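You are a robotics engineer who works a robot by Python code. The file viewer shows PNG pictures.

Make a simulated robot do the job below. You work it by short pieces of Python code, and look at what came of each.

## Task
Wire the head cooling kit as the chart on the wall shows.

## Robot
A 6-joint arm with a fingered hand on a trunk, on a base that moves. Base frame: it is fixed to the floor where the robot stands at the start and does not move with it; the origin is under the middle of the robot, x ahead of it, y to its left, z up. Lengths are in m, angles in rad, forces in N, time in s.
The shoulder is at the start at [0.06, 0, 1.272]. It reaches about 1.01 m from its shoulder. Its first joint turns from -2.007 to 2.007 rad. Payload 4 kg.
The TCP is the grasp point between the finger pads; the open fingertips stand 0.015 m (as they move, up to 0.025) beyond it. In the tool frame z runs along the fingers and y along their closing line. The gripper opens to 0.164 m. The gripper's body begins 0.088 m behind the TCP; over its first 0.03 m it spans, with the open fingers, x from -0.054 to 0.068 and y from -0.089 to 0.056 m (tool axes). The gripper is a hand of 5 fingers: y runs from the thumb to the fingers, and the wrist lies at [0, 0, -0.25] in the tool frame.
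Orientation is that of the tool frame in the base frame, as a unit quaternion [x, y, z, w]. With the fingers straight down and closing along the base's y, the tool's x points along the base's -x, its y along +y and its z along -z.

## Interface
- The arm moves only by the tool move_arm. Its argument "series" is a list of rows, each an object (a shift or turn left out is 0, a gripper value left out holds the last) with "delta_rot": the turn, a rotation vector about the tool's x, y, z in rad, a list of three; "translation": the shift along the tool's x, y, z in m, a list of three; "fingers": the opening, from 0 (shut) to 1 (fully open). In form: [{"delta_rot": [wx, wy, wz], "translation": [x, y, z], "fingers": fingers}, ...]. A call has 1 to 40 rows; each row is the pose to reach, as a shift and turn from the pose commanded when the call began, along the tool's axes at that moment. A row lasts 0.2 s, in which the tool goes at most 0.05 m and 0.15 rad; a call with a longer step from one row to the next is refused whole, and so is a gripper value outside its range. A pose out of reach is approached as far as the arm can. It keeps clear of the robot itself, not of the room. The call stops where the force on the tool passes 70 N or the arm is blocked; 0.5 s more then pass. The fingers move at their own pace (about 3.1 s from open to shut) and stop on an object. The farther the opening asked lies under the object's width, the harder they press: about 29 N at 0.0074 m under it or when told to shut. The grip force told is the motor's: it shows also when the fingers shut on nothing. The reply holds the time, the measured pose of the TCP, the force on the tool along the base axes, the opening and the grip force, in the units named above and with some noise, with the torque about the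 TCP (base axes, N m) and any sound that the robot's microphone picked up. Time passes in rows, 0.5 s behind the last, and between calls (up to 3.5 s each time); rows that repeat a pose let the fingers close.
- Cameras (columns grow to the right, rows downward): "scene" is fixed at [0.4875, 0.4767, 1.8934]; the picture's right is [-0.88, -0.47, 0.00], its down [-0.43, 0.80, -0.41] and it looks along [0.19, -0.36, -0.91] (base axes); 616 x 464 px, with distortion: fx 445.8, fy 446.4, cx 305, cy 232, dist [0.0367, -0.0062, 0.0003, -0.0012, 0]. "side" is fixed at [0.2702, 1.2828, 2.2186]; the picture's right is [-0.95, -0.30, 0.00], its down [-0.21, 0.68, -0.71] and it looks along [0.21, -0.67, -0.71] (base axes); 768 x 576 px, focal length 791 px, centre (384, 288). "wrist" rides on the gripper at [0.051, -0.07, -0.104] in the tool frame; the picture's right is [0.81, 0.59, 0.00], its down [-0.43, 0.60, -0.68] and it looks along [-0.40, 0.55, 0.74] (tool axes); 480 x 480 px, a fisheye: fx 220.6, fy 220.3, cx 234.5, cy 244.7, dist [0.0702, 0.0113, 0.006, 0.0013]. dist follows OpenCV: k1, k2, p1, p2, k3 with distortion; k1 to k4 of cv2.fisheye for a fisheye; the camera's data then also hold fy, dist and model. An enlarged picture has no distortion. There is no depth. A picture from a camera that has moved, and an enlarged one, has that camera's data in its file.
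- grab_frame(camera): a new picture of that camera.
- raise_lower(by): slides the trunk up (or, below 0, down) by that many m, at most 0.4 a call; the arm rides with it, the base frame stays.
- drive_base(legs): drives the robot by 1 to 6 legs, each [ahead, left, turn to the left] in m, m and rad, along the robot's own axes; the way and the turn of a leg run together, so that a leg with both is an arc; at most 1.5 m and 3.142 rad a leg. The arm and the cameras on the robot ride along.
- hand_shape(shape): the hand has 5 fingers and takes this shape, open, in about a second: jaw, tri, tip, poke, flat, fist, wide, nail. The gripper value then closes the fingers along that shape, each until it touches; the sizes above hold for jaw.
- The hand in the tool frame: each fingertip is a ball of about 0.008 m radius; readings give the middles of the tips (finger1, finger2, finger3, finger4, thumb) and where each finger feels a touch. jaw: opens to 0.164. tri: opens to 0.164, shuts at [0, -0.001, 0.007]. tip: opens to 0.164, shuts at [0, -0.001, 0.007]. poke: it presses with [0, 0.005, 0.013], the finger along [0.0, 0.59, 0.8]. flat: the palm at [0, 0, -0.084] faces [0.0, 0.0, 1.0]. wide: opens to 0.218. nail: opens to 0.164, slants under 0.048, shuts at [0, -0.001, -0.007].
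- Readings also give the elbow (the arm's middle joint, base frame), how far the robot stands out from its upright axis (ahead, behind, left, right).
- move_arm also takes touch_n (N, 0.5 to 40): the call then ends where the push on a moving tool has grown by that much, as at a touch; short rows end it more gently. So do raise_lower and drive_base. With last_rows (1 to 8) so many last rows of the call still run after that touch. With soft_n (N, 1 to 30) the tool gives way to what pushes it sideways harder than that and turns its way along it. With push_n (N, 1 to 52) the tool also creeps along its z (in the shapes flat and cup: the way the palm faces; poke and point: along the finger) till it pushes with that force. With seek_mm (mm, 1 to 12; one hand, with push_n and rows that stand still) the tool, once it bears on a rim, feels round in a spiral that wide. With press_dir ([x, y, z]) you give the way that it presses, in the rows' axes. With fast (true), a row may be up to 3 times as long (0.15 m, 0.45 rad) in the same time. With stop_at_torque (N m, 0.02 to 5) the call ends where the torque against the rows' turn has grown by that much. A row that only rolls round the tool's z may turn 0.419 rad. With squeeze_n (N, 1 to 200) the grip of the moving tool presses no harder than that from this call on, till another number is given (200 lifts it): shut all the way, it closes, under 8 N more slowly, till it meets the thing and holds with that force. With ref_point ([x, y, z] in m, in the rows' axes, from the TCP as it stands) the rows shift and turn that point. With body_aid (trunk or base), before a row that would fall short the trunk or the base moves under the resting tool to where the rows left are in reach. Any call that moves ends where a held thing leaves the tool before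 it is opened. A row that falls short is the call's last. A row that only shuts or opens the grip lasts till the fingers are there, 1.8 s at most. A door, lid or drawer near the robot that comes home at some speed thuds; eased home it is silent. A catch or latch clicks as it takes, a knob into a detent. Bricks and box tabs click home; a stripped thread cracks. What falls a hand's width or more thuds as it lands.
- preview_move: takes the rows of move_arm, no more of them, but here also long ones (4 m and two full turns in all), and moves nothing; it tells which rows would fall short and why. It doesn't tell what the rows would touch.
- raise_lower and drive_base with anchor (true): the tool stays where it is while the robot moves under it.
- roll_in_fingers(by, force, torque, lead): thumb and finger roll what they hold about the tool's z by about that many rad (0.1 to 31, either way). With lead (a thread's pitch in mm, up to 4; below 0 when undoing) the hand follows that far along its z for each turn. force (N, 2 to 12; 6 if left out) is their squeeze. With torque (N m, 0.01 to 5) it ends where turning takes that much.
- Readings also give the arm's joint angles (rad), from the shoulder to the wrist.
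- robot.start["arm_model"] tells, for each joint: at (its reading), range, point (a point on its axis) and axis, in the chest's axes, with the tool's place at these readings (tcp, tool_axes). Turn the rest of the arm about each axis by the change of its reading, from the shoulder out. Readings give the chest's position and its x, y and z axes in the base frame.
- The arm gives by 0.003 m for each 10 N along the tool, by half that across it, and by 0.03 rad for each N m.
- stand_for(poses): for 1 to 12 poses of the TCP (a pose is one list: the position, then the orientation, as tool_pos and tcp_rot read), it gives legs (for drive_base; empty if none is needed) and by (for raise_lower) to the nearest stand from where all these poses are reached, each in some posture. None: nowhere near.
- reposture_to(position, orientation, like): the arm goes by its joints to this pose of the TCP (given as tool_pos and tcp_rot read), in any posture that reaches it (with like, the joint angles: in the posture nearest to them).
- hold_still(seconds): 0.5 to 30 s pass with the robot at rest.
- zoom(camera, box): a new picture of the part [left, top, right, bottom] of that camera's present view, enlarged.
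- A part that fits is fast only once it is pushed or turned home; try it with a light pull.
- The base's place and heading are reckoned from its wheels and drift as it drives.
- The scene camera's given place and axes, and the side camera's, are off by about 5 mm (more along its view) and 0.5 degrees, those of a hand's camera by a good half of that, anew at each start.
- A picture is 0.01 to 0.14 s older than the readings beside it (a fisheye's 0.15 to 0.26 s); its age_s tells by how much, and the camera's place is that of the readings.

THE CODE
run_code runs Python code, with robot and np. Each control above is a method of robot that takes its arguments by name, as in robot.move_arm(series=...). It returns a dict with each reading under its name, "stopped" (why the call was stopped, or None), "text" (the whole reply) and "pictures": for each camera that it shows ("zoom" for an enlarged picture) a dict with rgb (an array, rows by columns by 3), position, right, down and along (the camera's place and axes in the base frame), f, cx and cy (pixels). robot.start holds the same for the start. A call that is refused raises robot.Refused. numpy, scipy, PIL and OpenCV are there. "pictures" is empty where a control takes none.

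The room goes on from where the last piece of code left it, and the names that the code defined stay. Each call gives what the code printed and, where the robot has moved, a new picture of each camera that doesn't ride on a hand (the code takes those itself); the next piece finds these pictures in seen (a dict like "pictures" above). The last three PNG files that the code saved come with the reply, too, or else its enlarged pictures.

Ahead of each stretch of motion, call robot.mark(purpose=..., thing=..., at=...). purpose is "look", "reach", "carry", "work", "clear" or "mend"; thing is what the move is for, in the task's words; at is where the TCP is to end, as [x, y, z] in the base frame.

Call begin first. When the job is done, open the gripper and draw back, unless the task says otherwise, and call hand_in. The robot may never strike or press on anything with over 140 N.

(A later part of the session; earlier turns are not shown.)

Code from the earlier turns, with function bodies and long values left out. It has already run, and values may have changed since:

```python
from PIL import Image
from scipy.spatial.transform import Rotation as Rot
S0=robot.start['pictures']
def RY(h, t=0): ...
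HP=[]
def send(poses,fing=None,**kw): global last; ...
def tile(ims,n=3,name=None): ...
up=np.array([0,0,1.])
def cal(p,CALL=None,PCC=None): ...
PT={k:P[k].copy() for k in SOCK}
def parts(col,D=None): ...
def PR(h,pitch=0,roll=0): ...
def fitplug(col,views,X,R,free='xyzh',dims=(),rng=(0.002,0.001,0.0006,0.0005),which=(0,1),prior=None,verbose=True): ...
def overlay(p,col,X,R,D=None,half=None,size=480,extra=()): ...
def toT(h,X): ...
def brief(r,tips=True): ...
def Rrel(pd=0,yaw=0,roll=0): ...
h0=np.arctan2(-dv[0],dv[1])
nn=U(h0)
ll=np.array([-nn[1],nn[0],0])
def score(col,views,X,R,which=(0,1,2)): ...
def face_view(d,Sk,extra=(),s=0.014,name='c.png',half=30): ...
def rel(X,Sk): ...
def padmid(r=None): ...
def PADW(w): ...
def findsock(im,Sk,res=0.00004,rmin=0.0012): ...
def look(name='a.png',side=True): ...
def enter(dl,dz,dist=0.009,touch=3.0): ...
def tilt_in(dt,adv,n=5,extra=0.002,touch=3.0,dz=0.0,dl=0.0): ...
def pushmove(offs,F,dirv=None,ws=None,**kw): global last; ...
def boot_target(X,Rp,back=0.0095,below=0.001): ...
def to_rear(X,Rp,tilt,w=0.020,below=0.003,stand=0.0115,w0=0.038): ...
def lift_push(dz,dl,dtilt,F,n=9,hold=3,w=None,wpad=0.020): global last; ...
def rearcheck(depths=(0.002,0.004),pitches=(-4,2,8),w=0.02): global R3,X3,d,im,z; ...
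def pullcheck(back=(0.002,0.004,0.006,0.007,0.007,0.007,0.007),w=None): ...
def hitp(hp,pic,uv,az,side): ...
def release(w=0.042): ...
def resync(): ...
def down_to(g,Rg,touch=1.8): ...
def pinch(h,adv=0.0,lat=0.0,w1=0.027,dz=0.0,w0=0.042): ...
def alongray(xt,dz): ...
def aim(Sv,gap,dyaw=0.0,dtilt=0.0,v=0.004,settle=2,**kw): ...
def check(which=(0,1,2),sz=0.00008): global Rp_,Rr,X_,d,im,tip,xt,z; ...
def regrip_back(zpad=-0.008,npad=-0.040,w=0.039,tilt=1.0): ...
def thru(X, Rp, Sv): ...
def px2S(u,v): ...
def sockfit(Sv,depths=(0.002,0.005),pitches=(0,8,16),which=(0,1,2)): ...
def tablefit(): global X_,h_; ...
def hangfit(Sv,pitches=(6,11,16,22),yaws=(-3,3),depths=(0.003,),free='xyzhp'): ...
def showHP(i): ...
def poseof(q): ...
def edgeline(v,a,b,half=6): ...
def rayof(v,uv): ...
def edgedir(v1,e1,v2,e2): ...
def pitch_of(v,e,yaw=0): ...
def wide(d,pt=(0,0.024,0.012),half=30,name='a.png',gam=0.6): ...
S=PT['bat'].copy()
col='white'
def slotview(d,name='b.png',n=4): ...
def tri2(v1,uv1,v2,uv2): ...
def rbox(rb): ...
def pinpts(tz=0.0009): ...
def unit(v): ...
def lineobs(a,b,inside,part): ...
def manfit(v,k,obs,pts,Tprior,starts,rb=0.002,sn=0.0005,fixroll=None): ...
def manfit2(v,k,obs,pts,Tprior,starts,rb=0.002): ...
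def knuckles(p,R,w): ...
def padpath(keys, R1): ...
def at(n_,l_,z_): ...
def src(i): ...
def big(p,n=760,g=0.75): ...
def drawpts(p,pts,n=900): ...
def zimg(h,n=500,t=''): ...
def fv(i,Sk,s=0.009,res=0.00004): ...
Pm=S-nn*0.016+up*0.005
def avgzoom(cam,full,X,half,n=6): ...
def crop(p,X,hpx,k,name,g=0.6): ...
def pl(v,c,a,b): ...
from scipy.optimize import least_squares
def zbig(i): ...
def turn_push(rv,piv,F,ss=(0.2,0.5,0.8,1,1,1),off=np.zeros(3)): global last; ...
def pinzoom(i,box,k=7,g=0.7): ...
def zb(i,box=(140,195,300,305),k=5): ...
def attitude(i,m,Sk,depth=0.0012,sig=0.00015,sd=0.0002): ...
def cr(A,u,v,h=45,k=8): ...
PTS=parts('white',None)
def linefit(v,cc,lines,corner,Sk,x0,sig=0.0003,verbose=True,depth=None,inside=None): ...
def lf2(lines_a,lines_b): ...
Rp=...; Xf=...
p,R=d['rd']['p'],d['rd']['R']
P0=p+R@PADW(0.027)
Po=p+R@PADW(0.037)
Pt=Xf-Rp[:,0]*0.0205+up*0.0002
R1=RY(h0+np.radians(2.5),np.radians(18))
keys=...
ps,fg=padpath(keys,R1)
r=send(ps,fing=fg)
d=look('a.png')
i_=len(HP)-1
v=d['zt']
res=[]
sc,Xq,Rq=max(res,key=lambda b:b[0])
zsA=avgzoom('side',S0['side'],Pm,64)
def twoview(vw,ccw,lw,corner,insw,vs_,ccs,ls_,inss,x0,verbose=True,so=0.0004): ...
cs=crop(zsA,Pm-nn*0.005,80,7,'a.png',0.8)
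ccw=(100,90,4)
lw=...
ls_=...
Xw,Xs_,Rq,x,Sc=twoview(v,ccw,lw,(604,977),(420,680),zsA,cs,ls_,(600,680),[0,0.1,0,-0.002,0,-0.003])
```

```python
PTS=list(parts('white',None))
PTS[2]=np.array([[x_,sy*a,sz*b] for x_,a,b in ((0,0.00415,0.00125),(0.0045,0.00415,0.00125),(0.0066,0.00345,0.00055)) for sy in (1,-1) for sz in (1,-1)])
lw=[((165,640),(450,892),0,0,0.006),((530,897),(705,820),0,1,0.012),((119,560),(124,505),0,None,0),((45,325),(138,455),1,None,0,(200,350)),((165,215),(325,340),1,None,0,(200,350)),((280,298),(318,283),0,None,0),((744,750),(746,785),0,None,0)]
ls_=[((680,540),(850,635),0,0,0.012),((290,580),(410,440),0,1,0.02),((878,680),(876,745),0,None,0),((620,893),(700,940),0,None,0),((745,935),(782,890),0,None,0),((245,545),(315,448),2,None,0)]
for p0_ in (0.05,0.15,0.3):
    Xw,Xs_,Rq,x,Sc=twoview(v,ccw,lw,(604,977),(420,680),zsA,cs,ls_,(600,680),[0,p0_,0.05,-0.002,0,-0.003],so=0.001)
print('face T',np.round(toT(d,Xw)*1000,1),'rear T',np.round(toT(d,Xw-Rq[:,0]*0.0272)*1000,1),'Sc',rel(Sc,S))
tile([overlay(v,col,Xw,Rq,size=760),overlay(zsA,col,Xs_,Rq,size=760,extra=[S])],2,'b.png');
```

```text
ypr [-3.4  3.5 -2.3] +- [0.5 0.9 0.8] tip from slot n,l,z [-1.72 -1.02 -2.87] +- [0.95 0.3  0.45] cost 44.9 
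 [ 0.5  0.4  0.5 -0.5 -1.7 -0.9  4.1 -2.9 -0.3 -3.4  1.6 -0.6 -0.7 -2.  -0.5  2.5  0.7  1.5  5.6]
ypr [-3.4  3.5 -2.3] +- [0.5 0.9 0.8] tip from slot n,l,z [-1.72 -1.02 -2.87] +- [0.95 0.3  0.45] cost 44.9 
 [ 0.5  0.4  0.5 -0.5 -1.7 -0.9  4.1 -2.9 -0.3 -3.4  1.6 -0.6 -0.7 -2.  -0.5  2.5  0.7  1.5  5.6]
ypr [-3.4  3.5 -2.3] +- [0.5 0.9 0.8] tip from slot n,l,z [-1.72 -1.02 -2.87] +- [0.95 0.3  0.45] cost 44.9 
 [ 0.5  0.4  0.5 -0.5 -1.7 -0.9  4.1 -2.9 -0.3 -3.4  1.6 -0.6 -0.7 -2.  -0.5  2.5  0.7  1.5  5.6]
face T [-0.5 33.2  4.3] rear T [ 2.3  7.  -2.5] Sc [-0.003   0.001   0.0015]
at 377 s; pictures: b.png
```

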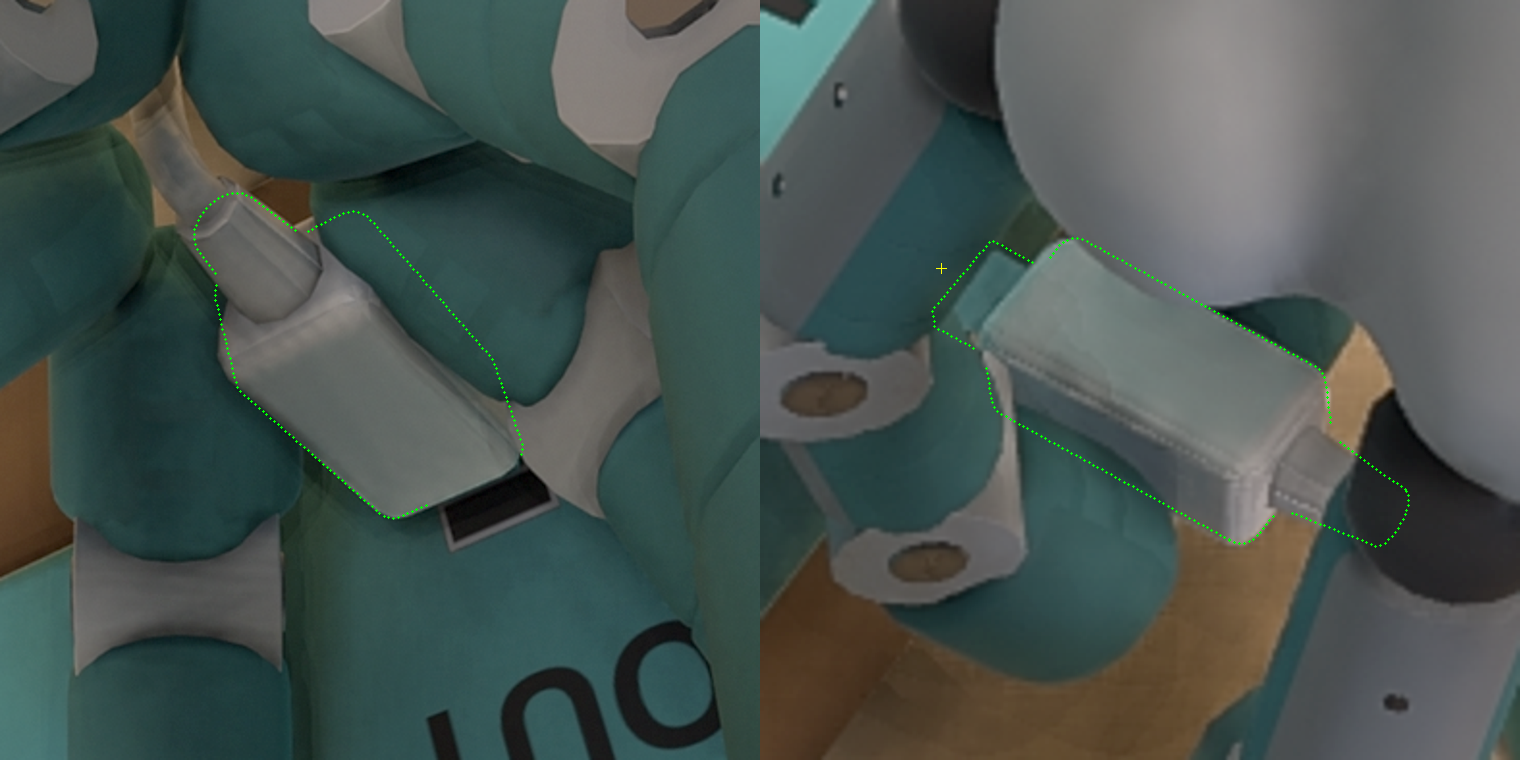

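```python
e_=0.00035; Lh,Wh,Hh=0.0272,0.00675,0.0057
PTS=PTS[:3]+[np.array([[-0.0136,Wh-e_,Hh-e_]]),np.array([[-Lh+e_,0,Hh-e_]]),np.array([[-Lh+e_,Wh-e_,0]])]   # 3 top-left long, 4 rear top, 5 rear-left upright
lw=[((165,640),(450,892),0,0,0.008),((530,897),(705,820),0,1,0.012),((119,572),(138,612),0,None,0),((45,325),(138,455),1,None,0,(200,350)),((165,215),(325,340),1,None,0,(200,350)),((280,298),(318,283),0,None,0),((744,750),(746,785),0,None,0),
    ((140,580),(412,445),4,1,0.02),((435,475),(700,765),3,0,0.02)]
ls_=[((680,540),(850,635),0,0,0.015),((290,580),(410,440),0,1,0.02),((878,680),(876,745),0,None,0),((620,893),(700,940),0,None,0),((745,935),(782,890),0,None,0),
     ((310,620),(705,825),3,0,0.008),((725,822),(862,672),4,1,0.02),((716,840),(716,935),5,2,0.03)]
Xw,Xs_,Rq,x,Sc=twoview(v,ccw,lw,(604,977),(420,680),zsA,cs,ls_,(600,680),[0,0.1,0.0,-0.002,0,-0.003],so=0.001)
print('face T',np.round(toT(d,Xw)*1000,1),'rear T',np.round(toT(d,Xw-Rq[:,0]*0.0272)*1000,1),'Sc',rel(Sc,S))
tile([overlay(v,col,Xw,Rq,size=760),overlay(zsA,col,Xs_,Rq,size=760,extra=[S])],2,'b.png')
print('wrist only'); twoview(v,ccw,lw,(604,977),(420,680),None,None,[],None,[0,0.1,0.0,-0.002,0,-0.003],so=0.001);
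```

```text
ypr [-0.6  9.1  1. ] +- [0.3 0.6 0.6] tip from slot n,l,z [ 0.2  -1.22 -2.76] +- [0.78 0.28 0.4 ] cost 46.0 
 [ 0.3 -0.1  0.4  0.6 -1.3  1.4  1.2 -0.5 -0.6  1.7 -0.7 -3.5 -0.9  2.2  0.9 -1.7 -0.3  2.1 -1.5 -1.7  1.9 -1.  -2.6 -3.3  1.8  3.4  3.3  1.4]
face T [-1.2 34.9  5.4] rear T [0.3 8.1 1.2] Sc [-0.003   0.001   0.0015]
wrist only
ypr [ 1.4 12.8  1.4] +- [0.5 0.8 0.7] tip from slot n,l,z [ 3.43 -1.75 -3.37] +- [0.97 0.32 0.44] cost 3.8 
 [-0.  -0.  -0.7  1.1  0.5  0.5  0.4 -0.5 -1.5  0.6 -0.3 -0.2 -0.2  0.9  1.1]
at 377 s; pictures: b.png
```

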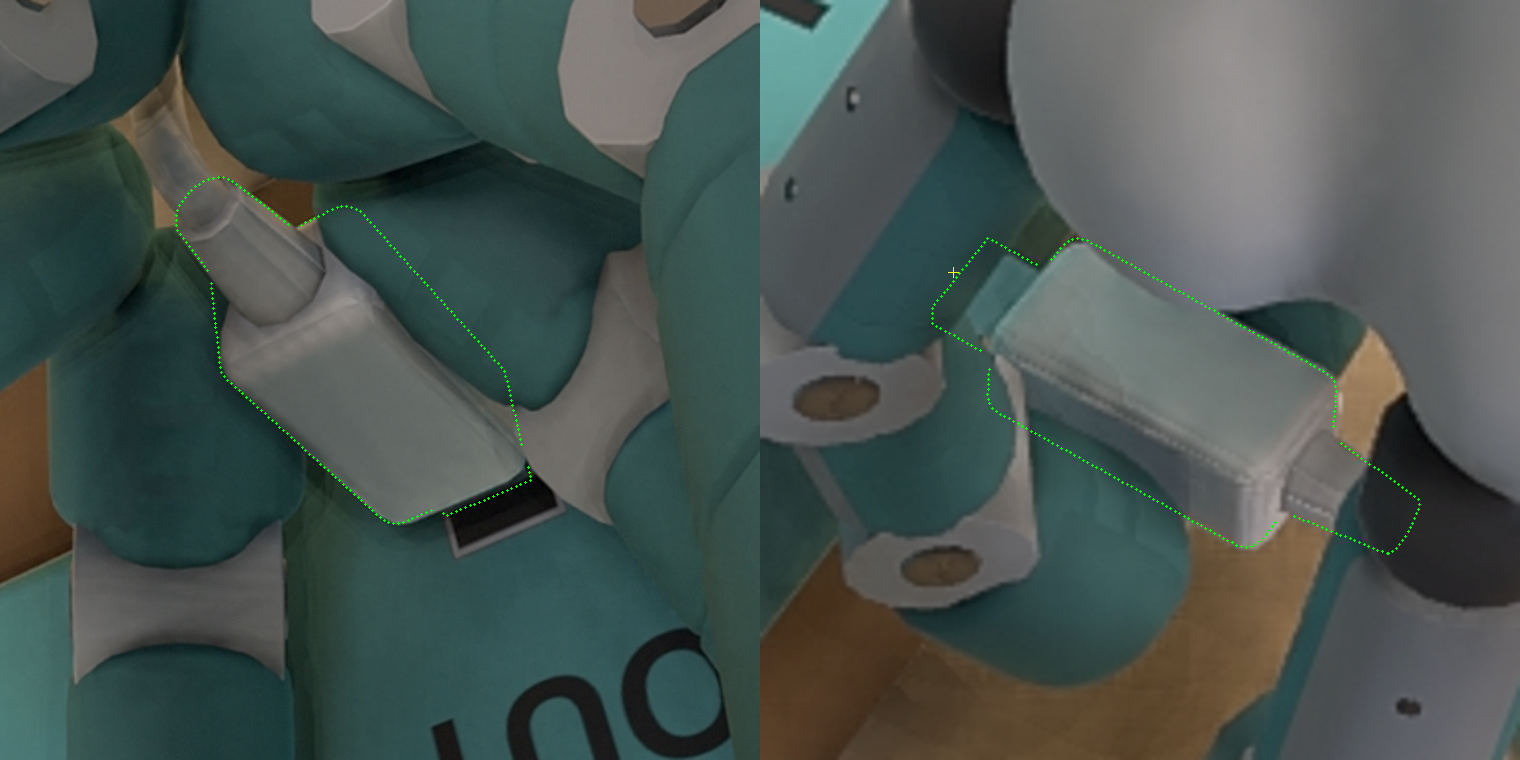

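```python
last=robot.hold_still(seconds=0.8); brief(last); print('pads',rel(padmid(),S))
d=look('a.png'); i_=len(HP)-1; Image.fromarray(zb(i_,(100,90,350,360),4)).save('c.png')
zsA=avgzoom('side',S0['side'],Pm,64); cs=crop(zsA,Pm-nn*0.005,80,7,'b.png',0.8)
```

```text
t 378.0 stop None p [0.7699, 0.4047, 0.8877] h -7.9 tilt 18.07 roll 0.57 F [0.1, -0.5, -0.1] T [0.0, 0.05, 0.0] w 0.0264 ff 0.1
  tips [[0.02, -0.0072, 0.0064], [0.0128, 0.0169, 0.0068], [-0.0125, 0.0171, 0.0065], [-0.0203, -0.0071, 0.0063], [0.0, -0.022, 0.0067]]
   mean force: [-0.09, 0.09, -0.16]
   touch: [-, [0.0066, 0.0175, 0.0071], [-0.008, 0.0179, 0.0069], -, -]
pads [-0.0262 -0.0001 -0.0088]
at 378 s; pictures: scene, side, a.png, c.png, b.png
```

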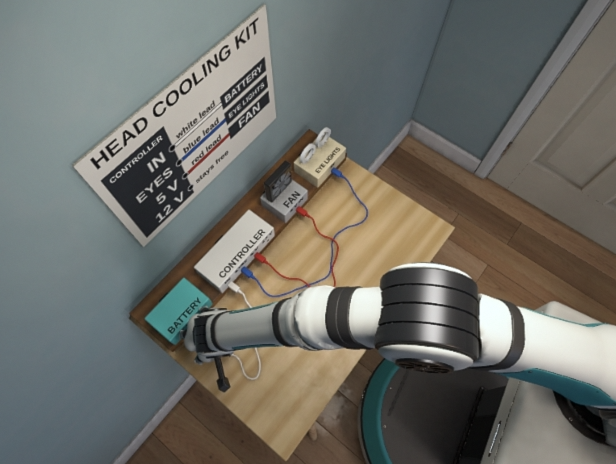

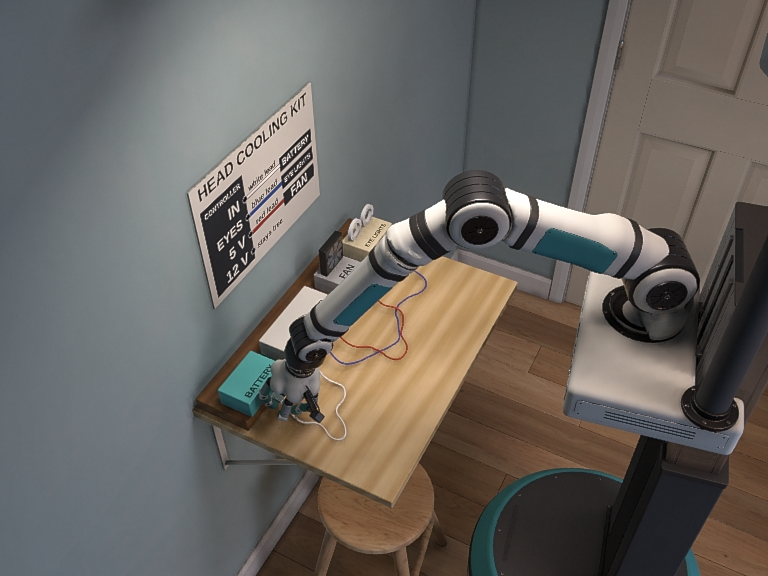

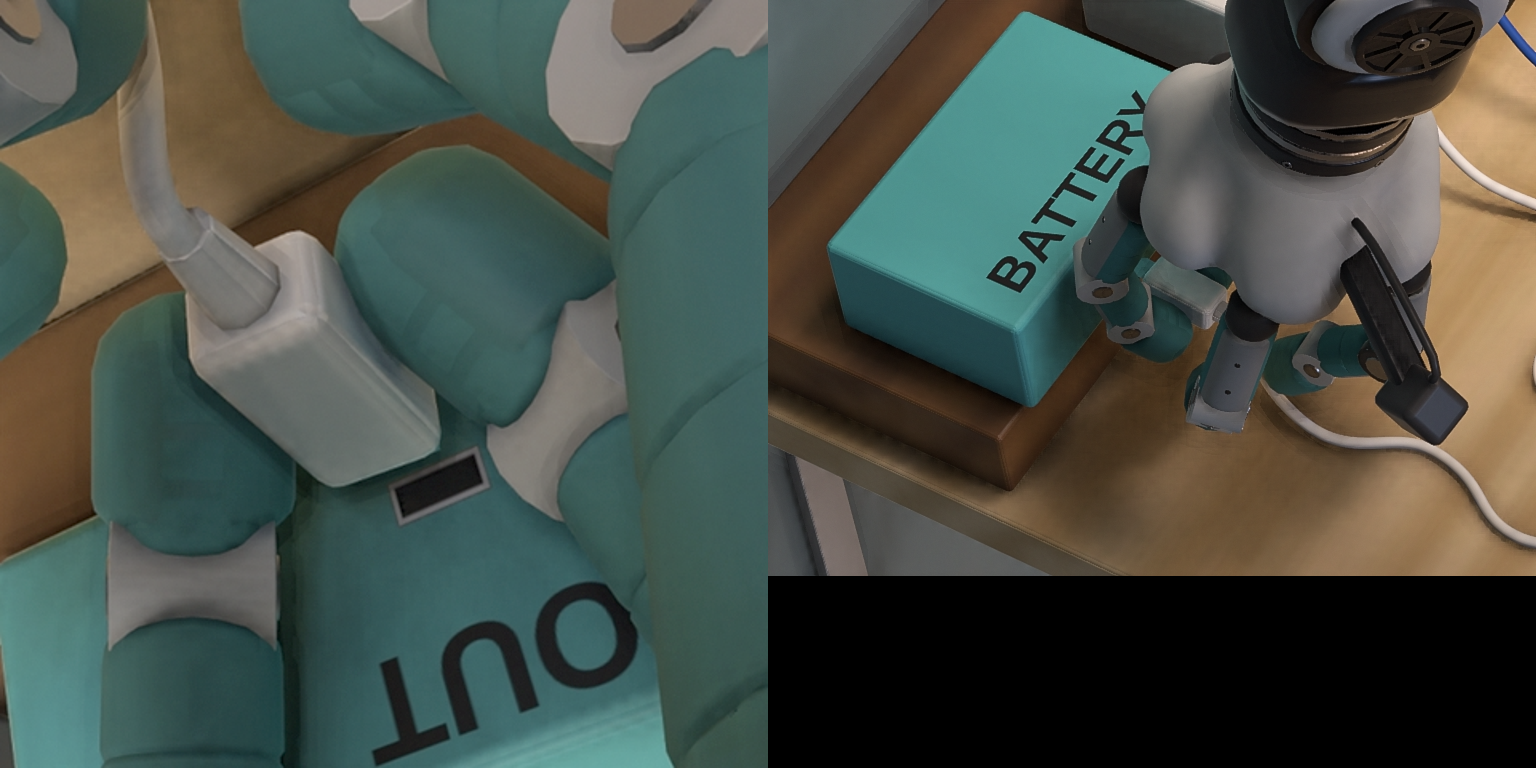

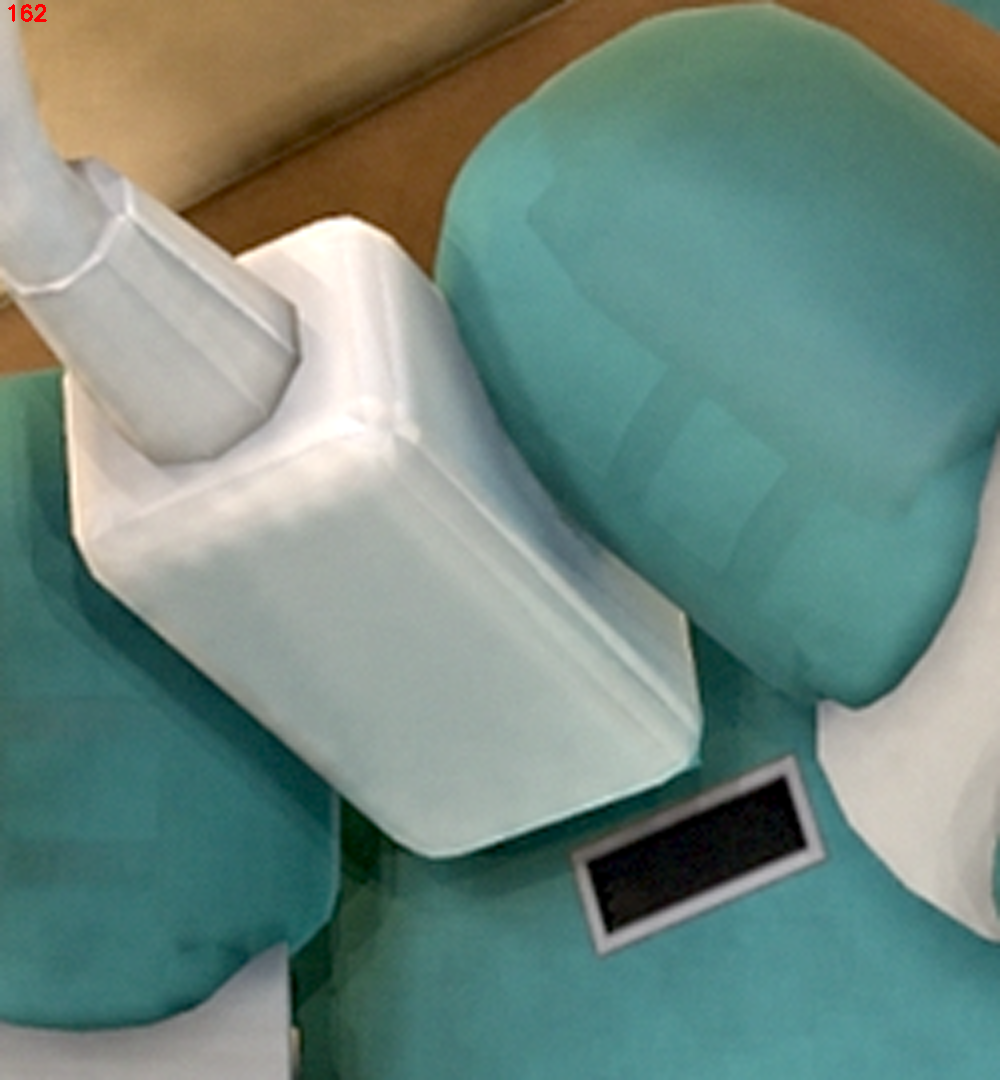

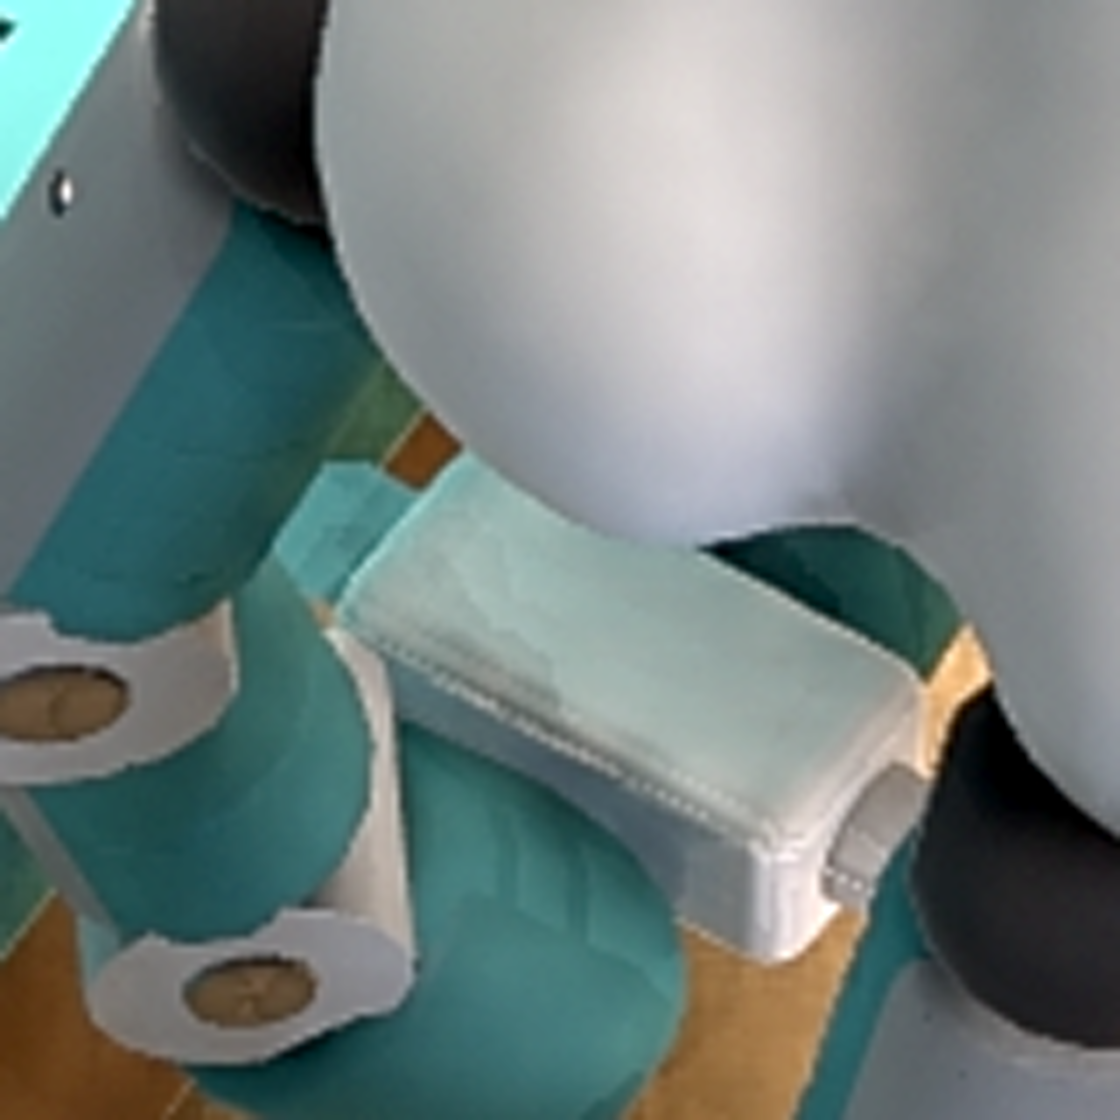

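```python
v=d['zt']; ccw=(100,90,4)
lw=[((105,588),(400,843),0,0,0.008),((460,853),(655,785),0,1,0.012),((65,385),(75,530),0,2,0.02),((240,255),(325,220),0,1,0.04),((385,232),(435,285),0,None,0),((688,620),(702,725),0,2,0.03),
    ((10,295),(60,365),1,None,0,(180,330)),((135,185),(275,290),1,None,0,(180,330)),((90,545),(375,425),4,1,0.02),((410,450),(680,735),3,0,0.02),((352,240),(378,410),5,2,0.03)]
ls_=[((700,548),(895,655),0,0,0.015),((340,600),(462,455),0,1,0.02),((922,690),(924,760),0,None,0),((685,915),(750,953),0,None,0),((795,955),(835,912),0,None,0),
     ((355,632),(755,845),3,0,0.008),((775,842),(905,695),4,1,0.02),((765,860),(768,950),5,2,0.03),((272,548),(325,465),2,None,0),((370,462),(420,488),2,None,0)]
print('wrist only'); twoview(v,ccw,lw,(601,957),(380,620),None,None,[],None,[0,0.1,0.0,-0.002,0,-0.003],so=0.001)
Xw,Xs_,Rq,x,Sc=twoview(v,ccw,lw,(601,957),(380,620),zsA,cs,ls_,(640,700),[0,0.1,0.0,-0.002,0,-0.003],so=0.0006)
print('face T',np.round(toT(d,Xw)*1000,1),'rear T',np.round(toT(d,Xw-Rq[:,0]*0.0272)*1000,1),'Sc',rel(Sc,S))
tile([overlay(v,col,Xw,Rq,size=760),overlay(zsA,col,Xs_,Rq,size=760,extra=[S])],2,'b.png');
```

```text
wrist only
ypr [-0.7  7.9  4.4] +- [0.4 0.6 0.5] tip from slot n,l,z [-2.66 -1.33 -3.07] +- [0.86 0.31 0.45] cost 4.5 
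 [ 0.   0.  -0.5  0.6 -0.2 -1.   0.6  0.9  0.9  0.6 -0.6  0.1  0.8 -0.5 -0.  -0.9 -0.2 -0.8  0.5  0.8 -1.1]
ypr [-1.6  6.6  3.3] +- [0.3 0.4 0.5] tip from slot n,l,z [-3.06 -1.59 -3.35] +- [0.6  0.25 0.36] cost 37.7 
 [ 0.9 -0.6  0.1  0.8 -1.3 -1.7  0.7 -0.6  1.   0.7 -0.6 -0.9  1.7 -0.8 -0.  -2.2  0.1 -0.   0.3  1.7 -0.2 -0.7 -0.2  0.   0.4  0.3  3.8 -0.7 -3.4
 -1.3  1.4  1.2  3.1  1.5  3.2 -0.2]
face T [-1.3 31.8  5.8] rear T [0.7 5.2 0.4] Sc [-0.003  -0.0001  0.0004]
at 378 s; pictures: b.png
```

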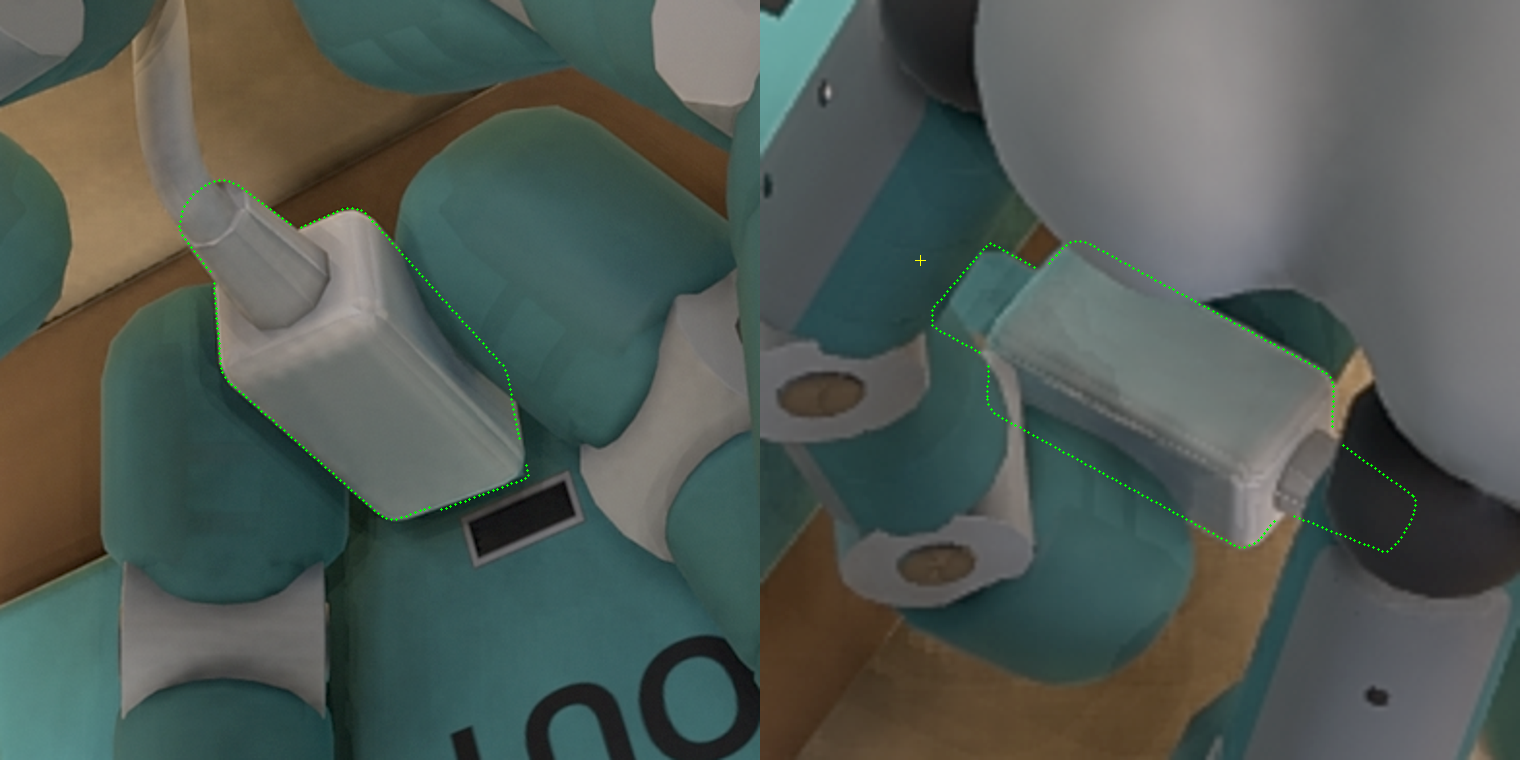

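```python
import inspect
d=look('a.png'); print(len(HP)-1); print(rel(padmid(),S)); print(last['text'])
Image.fromarray(fv(len(HP)-1,S)).save('b.png')
tile([seen['scene']['rgb'],seen['side']['rgb']],2,'c.png')
```

```text
163
[-0.0262 -0.0001 -0.0088]
time_s: 378.0
tool_pos: [0.7699, 0.4047, 0.8877]
tcp_rot: [0.744, 0.649, 0.107, 0.115]
force: [0.1, -0.5, -0.1]
mean force: [-0.09, 0.09, -0.16]
torque: [0.0, 0.05, 0.0]
width: 0.0264
finger_force: 0.1
shape: jaw
fingertips: [[0.02, -0.0072, 0.0064], [0.0128, 0.0169, 0.0068], [-0.0125, 0.0171, 0.0065], [-0.0203, -0.0071, 0.0063], [0.0, -0.022, 0.0067]]
touch: [-, [0.0066, 0.0175, 0.0071], [-0.008, 0.0179, 0.0069], -, -]
joint angles: [-0.344, 1.031, 0.0, 1.44, -0.344, 0.401, 0.775]
elbow: [0.4269, 0.315, 1.4192]
trunk travel left (down, up): [-0.8, 0.19]
robot x, y, heading: [0.0614, 0.2078, -0.003]
stands out: [0.758, 0.331, 0.308, 0.308]
chest position: [0.0629, 0.2108, 1.2718]
chest axes: [[1.0, -0.0025, -0.0021], [0.0025, 1.0, -0.0017], [0.0021, 0.0017, 1.0]]
at 378 s; pictures: a.png, b.png, c.png
```

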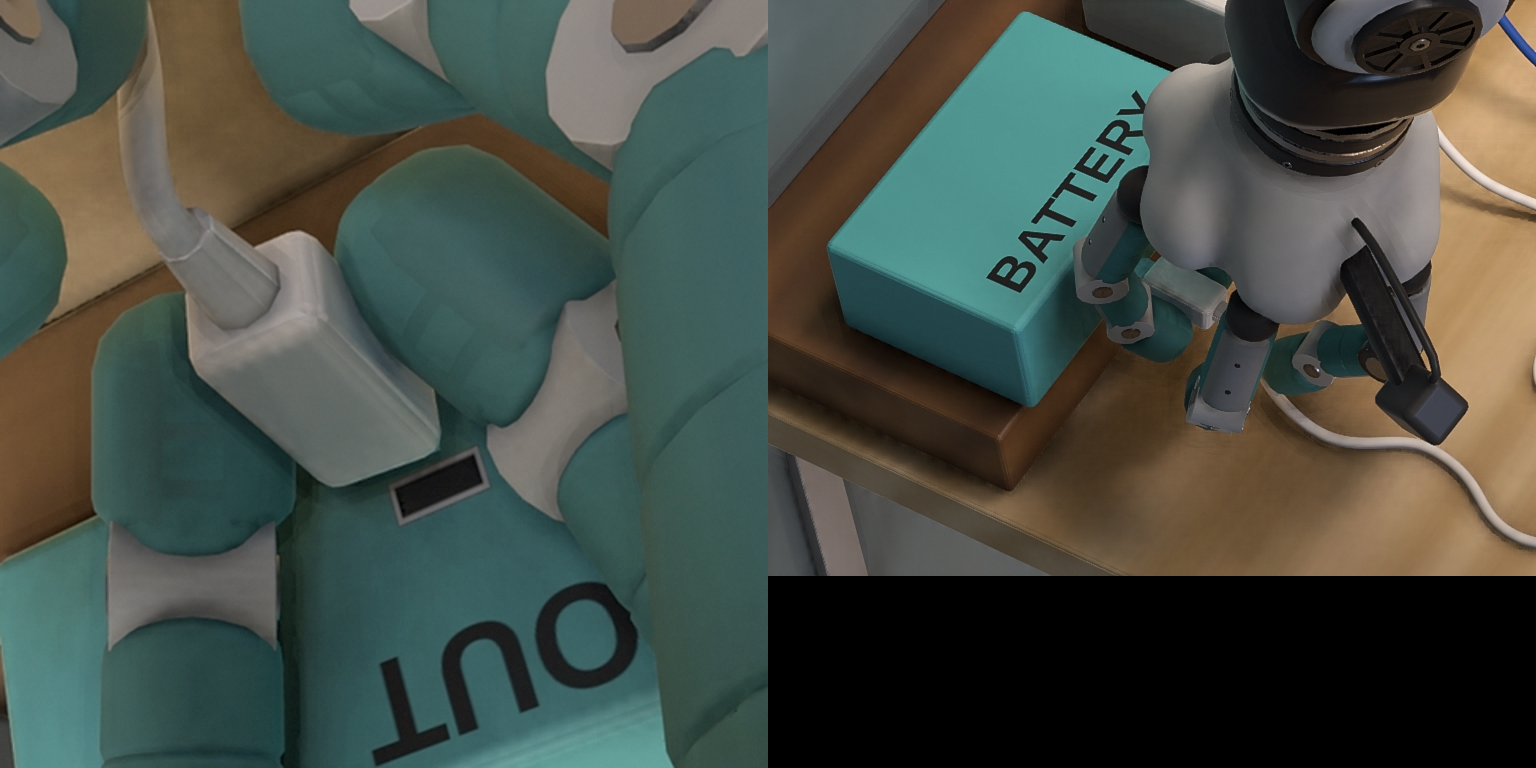

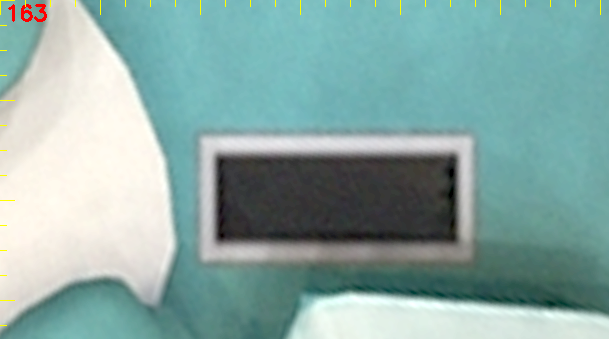

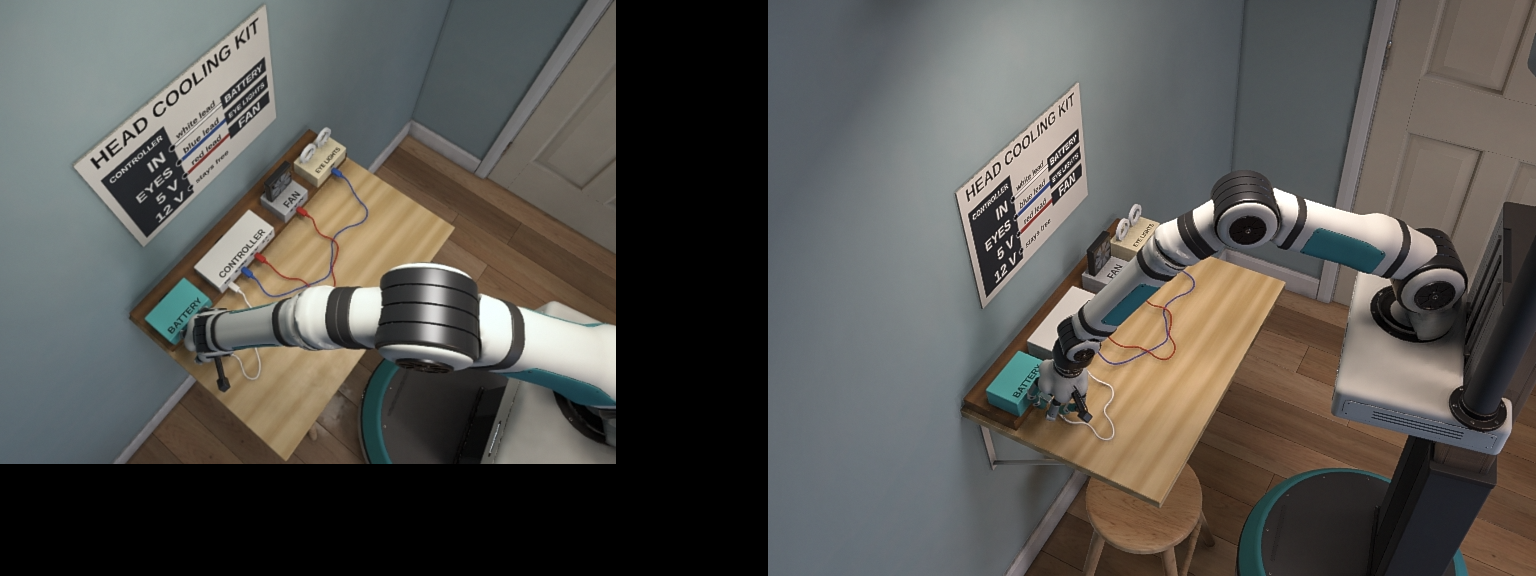

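```python
print(HP[108]['rd'].keys()); print({k:np.round(v,4) for k,v in PT.items()})
def info(i,Sk):
    r=HP[i]['rd']; R=r['R']; p=r['p']
    s='%d tilt %.1f h %.1f roll %.1f tcp %s'%(i,np.degrees(np.arcsin(R[2,1])),np.degrees(np.arctan2(R[1,1],R[0,1])-h0),np.degrees(np.arcsin(R[2,0])),np.round(rel(p,Sk)*1000,1))
    for k in r:
        if k not in('R','p'): s+=' %s=%s'%(k,np.round(np.array(r[k],float)*(1000 if k in('tips','w') else 1),1).tolist() if k!='text' else '')
    print(s)
kin=[k for k in PT if k.lower()=='in'][0]
for i in range(102,112): info(i,PT[kin])
for i in list(range(146,164)): info(i,S)
```

```text
dict_keys(['p', 'R', 'tips', 'q', 'base'])
{'bat': array([0.8138, 0.3979, 0.8955]), 'IN': array([0.7931, 0.2837, 0.8956]), 'EYES': array([0.785 , 0.2384, 0.8956]), '5V': array([0.7768, 0.1931, 0.8955]), '12V': array([0.7686, 0.1479, 0.8956]), 'fan': array([0.7489, 0.0384, 0.8954]), 'eye': array([ 0.723 , -0.1043,  0.8956]), 'bLtail': array([0.7414, 0.3996, 0.8538]), 'rLtail': array([0.695 , 0.43  , 0.8536]), 'bRtail': array([ 0.6528, -0.0969,  0.8552]), 'rRtail': array([0.6283, 0.06  , 0.854 ]), 'wLtail': array([0.5187, 0.408 , 0.8544]), 'wRtail': array([0.4731, 0.0648, 0.8551]), 'tabRF': array([ 0.3798, -0.1276,  0.845 ]), 'batTBL': array([0.9018, 0.4418, 0.9235]), 'conTBL': array([0.8748, 0.2943, 0.9248])}
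102 tilt 6.7 h -0.2 roll -0.3 tcp [-48.9   0.3   4.1] tips=[[19.8, -5.3, 6.7], [13.3, 17.3, 6.1], [-12.2, 17.8, 6.1], [-19.7, -5.9, 5.9], [-0.2, -21.9, 6.1]] q=[-0.2, 1.0, 0.0, 1.5, -0.1, 0.6, 0.4] base=[0.1, 0.2, -0.0]
103 tilt 6.9 h -0.2 roll -0.2 tcp [-47.3   2.9   4.4] tips=[[19.8, -5.3, 6.7], [12.2, 16.6, 6.7], [-12.2, 17.8, 6.1], [-19.7, -5.9, 5.9], [-0.2, -22.2, 6.1]] q=[-0.2, 1.0, 0.0, 1.5, -0.1, 0.6, 0.4] base=[0.1, 0.2, -0.0]
104 tilt 8.7 h -0.4 roll -0.3 tcp [-47.6   1.    2.5] tips=[[19.8, -5.3, 6.7], [12.4, 17.7, 7.7], [-12.8, 18.0, 6.0], [-19.7, -5.9, 5.9], [0.1, -21.2, 6.8]] q=[-0.2, 1.0, 0.0, 1.5, -0.1, 0.5, 0.4] base=[0.1, 0.2, -0.0]
105 tilt 9.2 h -0.4 roll -0.4 tcp [-46.3   1.1   9.4] tips=[[19.8, -5.3, 6.7], [12.4, 17.7, 7.7], [-13.0, 18.2, 6.5], [-19.7, -5.9, 5.9], [-0.8, -21.8, 7.3]] q=[-0.2, 1.0, 0.0, 1.5, -0.1, 0.5, 0.4] base=[0.1, 0.2, -0.0]
106 tilt 14.1 h -0.3 roll -0.4 tcp [-44.4  -0.6   7.9] tips=[[7.8, -2.6, 0.5], [11.7, 9.4, 4.4], [-11.4, 9.1, 4.4], [-7.7, -3.3, 0.5], [-0.1, -16.2, 5.1]] q=[-0.2, 0.9, 0.0, 1.6, -0.2, 0.4, 0.6] base=[0.1, 0.2, -0.0]
107 tilt 15.7 h -0.6 roll 0.2 tcp [-46.2   0.8   6.2] tips=[[18.5, -5.6, 7.0], [13.5, 17.7, 7.1], [-13.4, 17.8, 6.5], [-17.9, -6.0, 6.5], [-0.1, -19.5, 7.7]] q=[-0.2, 0.9, 0.0, 1.6, -0.3, 0.4, 0.6] base=[0.1, 0.2, -0.0]
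108 tilt 15.4 h -0.5 roll 0.0 tcp [-44.9  -1.2   5.7] tips=[[7.3, -0.7, 6.5], [11.1, 7.5, 2.4], [-10.9, 8.8, 3.4], [-8.1, -0.5, 7.3], [0.2, -9.1, 4.1]] q=[-0.2, 0.9, 0.0, 1.6, -0.3, 0.4, 0.6] base=[0.1, 0.2, -0.0]
109 tilt 15.4 h -0.6 roll -0.0 tcp [-41.8   0.2   4.1] tips=[[7.3, -0.9, 5.3], [9.8, 8.3, 2.5], [-10.9, 8.8, 3.4], [-8.1, -0.5, 7.3], [-0.6, -10.3, 4.4]] q=[-0.2, 0.9, 0.0, 1.6, -0.2, 0.4, 0.6] base=[0.1, 0.2, -0.0]
110 tilt 15.5 h -0.6 roll -0.0 tcp [-42.1  -0.9   4.7] tips=[[7.3, -0.9, 5.3], [9.8, 8.3, 2.5], [-9.6, 8.1, 2.9], [-8.1, -0.5, 7.3], [-0.6, -10.3, 4.4]] q=[-0.2, 0.9, 0.0, 1.6, -0.3, 0.4, 0.6] base=[0.1, 0.2, -0.0]
111 tilt 15.8 h -0.6 roll 0.1 tcp [-44.9   1.4   6.3] tips=[[7.3, -0.3, 5.1], [9.5, 8.5, 2.8], [-9.9, 7.9, 3.4], [-7.3, -0.6, 7.4], [-0.3, -9.7, 3.7]] q=[-0.2, 0.9, 0.0, 1.6, -0.3, 0.4, 0.6] base=[0.1, 0.2, -0.0]
146 tilt 5.8 h -0.2 roll 0.1 tcp [-51.1   3.2   6.8] tips=[[20.4, -6.2, 5.8], [13.0, 17.9, 6.7], [-13.3, 17.2, 7.0], [-21.3, -6.9, 7.1], [0.5, -21.7, 6.9]] q=[-0.3, 1.1, 0.0, 1.3, -0.1, 0.7, 0.6] base=[0.1, 0.2, -0.0]
147 tilt 5.9 h -0.1 roll -0.0 tcp [-50.   -0.1   5.7] tips=[[20.4, -6.2, 5.8], [13.0, 17.9, 6.7], [-13.8, 18.5, 6.3], [-21.3, -6.9, 7.1], [0.5, -21.7, 6.9]] q=[-0.3, 1.1, 0.0, 1.3, -0.1, 0.7, 0.5] base=[0.1, 0.2, -0.0]
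148 tilt 15.5 h -0.1 roll 0.1 tcp [-49.1   0.5   5.6] tips=[[20.4, -6.2, 5.8], [13.1, 17.9, 6.8], [-12.7, 17.7, 6.2], [-21.3, -6.9, 7.1], [0.5, -21.7, 6.9]] q=[-0.3, 1.0, 0.0, 1.4, -0.3, 0.5, 0.8] base=[0.1, 0.2, -0.0]
149 tilt 15.4 h 0.0 roll 0.1 tcp [-45.4   0.3   5.9] tips=[[20.4, -6.2, 5.8], [13.1, 15.8, 6.9], [-12.9, 15.9, 6.9], [-21.3, -6.9, 7.1], [0.5, -21.7, 6.9]] q=[-0.3, 1.0, 0.0, 1.4, -0.3, 0.5, 0.8] base=[0.1, 0.2, -0.0]
150 tilt 15.3 h 0.1 roll -0.1 tcp [-47.6  -1.6   5. ] tips=[[6.9, -1.7, 7.4], [10.4, 7.1, 2.6], [-11.2, 6.9, 1.8], [-7.3, -3.2, 7.3], [0.8, -7.4, 2.6]] q=[-0.3, 1.0, 0.0, 1.4, -0.3, 0.5, 0.8] base=[0.1, 0.2, -0.0]
151 tilt 15.0 h 0.2 roll -0.3 tcp [-46.2  -1.8   4.4] tips=[[7.4, -2.2, 7.5], [10.8, 6.8, 3.1], [-9.6, 5.2, 2.5], [-7.3, -3.2, 7.3], [0.8, -7.4, 2.6]] q=[-0.3, 1.0, 0.0, 1.4, -0.3, 0.5, 0.7] base=[0.1, 0.2, -0.0]
152 tilt 15.5 h 0.1 roll 0.0 tcp [-47.6   0.6   6.9] tips=[[7.4, -2.2, 7.5], [10.0, 8.6, 3.0], [-10.1, 6.7, 2.2], [-7.5, -2.7, 6.1], [-0.8, -7.1, 1.9]] q=[-0.3, 1.0, 0.0, 1.4, -0.3, 0.5, 0.8] base=[0.1, 0.2, -0.0]
153 tilt 15.5 h 2.5 roll -3.7 tcp [-46.8  -0.4   7.6] tips=[[7.4, -2.2, 7.5], [9.0, 8.4, 3.1], [-9.7, 6.7, 3.2], [-7.5, -2.7, 6.1], [-0.8, -7.1, 1.9]] q=[-0.4, 1.0, 0.0, 1.4, -0.4, 0.6, 0.8] base=[0.1, 0.2, -0.0]
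154 tilt 15.2 h 2.7 roll -3.9 tcp [-45.5  -1.1   5.9] tips=[[7.7, -3.2, 7.2], [10.2, 7.2, 3.0], [-9.4, 6.8, 2.0], [-7.4, -4.7, 7.5], [-0.8, -7.5, 3.1]] q=[-0.4, 1.0, 0.0, 1.4, -0.4, 0.6, 0.8] base=[0.1, 0.2, -0.0]
155 tilt 15.0 h 2.7 roll -4.1 tcp [-44.8  -1.4   4.3] tips=[[5.8, -4.9, 8.4], [8.9, 6.1, 2.8], [-10.6, 5.4, 0.7], [-7.5, -5.1, 7.7], [-0.8, -7.5, 3.1]] q=[-0.4, 1.1, 0.0, 1.3, -0.3, 0.6, 0.8] base=[0.1, 0.2, -0.0]
156 tilt 15.6 h 2.7 roll -3.7 tcp [-47.7   0.6   5.8] tips=[[6.3, -2.1, 8.4], [7.6, 7.1, 2.9], [-10.4, 7.2, 3.0], [-6.9, -3.2, 8.1], [0.0, -6.2, 2.1]] q=[-0.4, 1.0, 0.0, 1.4, -0.4, 0.5, 0.8] base=[0.1, 0.2, -0.0]
157 tilt 14.2 h 2.6 roll -4.1 tcp [-43.7  -0.9   3.9] tips=[[5.2, -4.0, 10.5], [7.9, 5.2, 2.9], [-8.8, 5.1, 2.3], [-7.2, -4.7, 11.2], [-0.4, -7.9, 4.2]] q=[-0.4, 1.1, 0.0, 1.3, -0.3, 0.6, 0.8] base=[0.1, 0.2, -0.0]
158 tilt 14.6 h 2.5 roll -4.1 tcp [-42.   -1.4   7.8] tips=[[13.0, -4.9, 7.0], [12.0, 14.8, 7.9], [-11.2, 13.5, 8.2], [-15.5, -4.6, 6.3], [0.4, -14.8, 5.6]] q=[-0.4, 1.0, 0.0, 1.3, -0.3, 0.6, 0.8] base=[0.1, 0.2, -0.0]
159 tilt 14.7 h 2.5 roll -4.1 tcp [-41.7  -1.3   8. ] tips=[[13.0, -4.9, 7.0], [10.8, 14.2, 8.1], [-11.4, 13.0, 7.7], [-15.5, -4.6, 6.3], [0.4, -14.8, 5.6]] q=[-0.4, 1.0, 0.0, 1.3, -0.3, 0.6, 0.8] base=[0.1, 0.2, -0.0]
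160 tilt 17.3 h 2.2 roll -1.0 tcp [-47.7  -1.6   2.8] tips=[[20.0, -6.4, 7.4], [11.2, 18.0, 6.2], [-11.6, 18.7, 5.4], [-20.1, -5.8, 7.0], [-0.1, -21.7, 5.9]] q=[-0.4, 1.0, 0.0, 1.4, -0.4, 0.5, 0.8] base=[0.1, 0.2, -0.0]
161 tilt 18.1 h 2.5 roll 0.7 tcp [-44.2  -0.5  -8. ] tips=[[7.4, -3.2, -0.5], [11.9, 8.7, 1.4], [-13.5, 8.8, 2.4], [-7.0, -3.0, -0.9], [-0.2, -13.5, 2.3]] q=[-0.3, 1.0, 0.0, 1.4, -0.3, 0.4, 0.8] base=[0.1, 0.2, -0.0]
162 tilt 18.1 h 2.5 roll 0.5 tcp [-44.7  -1.6  -8.1] tips=[[20.0, -7.2, 6.4], [12.8, 16.9, 6.8], [-12.5, 17.1, 6.5], [-20.3, -7.1, 6.3], [0.0, -22.0, 6.7]] q=[-0.3, 1.0, 0.0, 1.4, -0.3, 0.4, 0.8] base=[0.1, 0.2, -0.0]
163 tilt 18.1 h 2.5 roll 0.6 tcp [-44.7  -1.6  -8. ] tips=[[20.0, -7.2, 6.4], [12.8, 16.9, 6.8], [-12.5, 17.1, 6.5], [-20.3, -7.1, 6.3], [0.0, -22.0, 6.7]] q=[-0.3, 1.0, 0.0, 1.4, -0.3, 0.4, 0.8] base=[0.1, 0.2, -0.0]
at 378 s; pictures: none, as the robot has not moved
```

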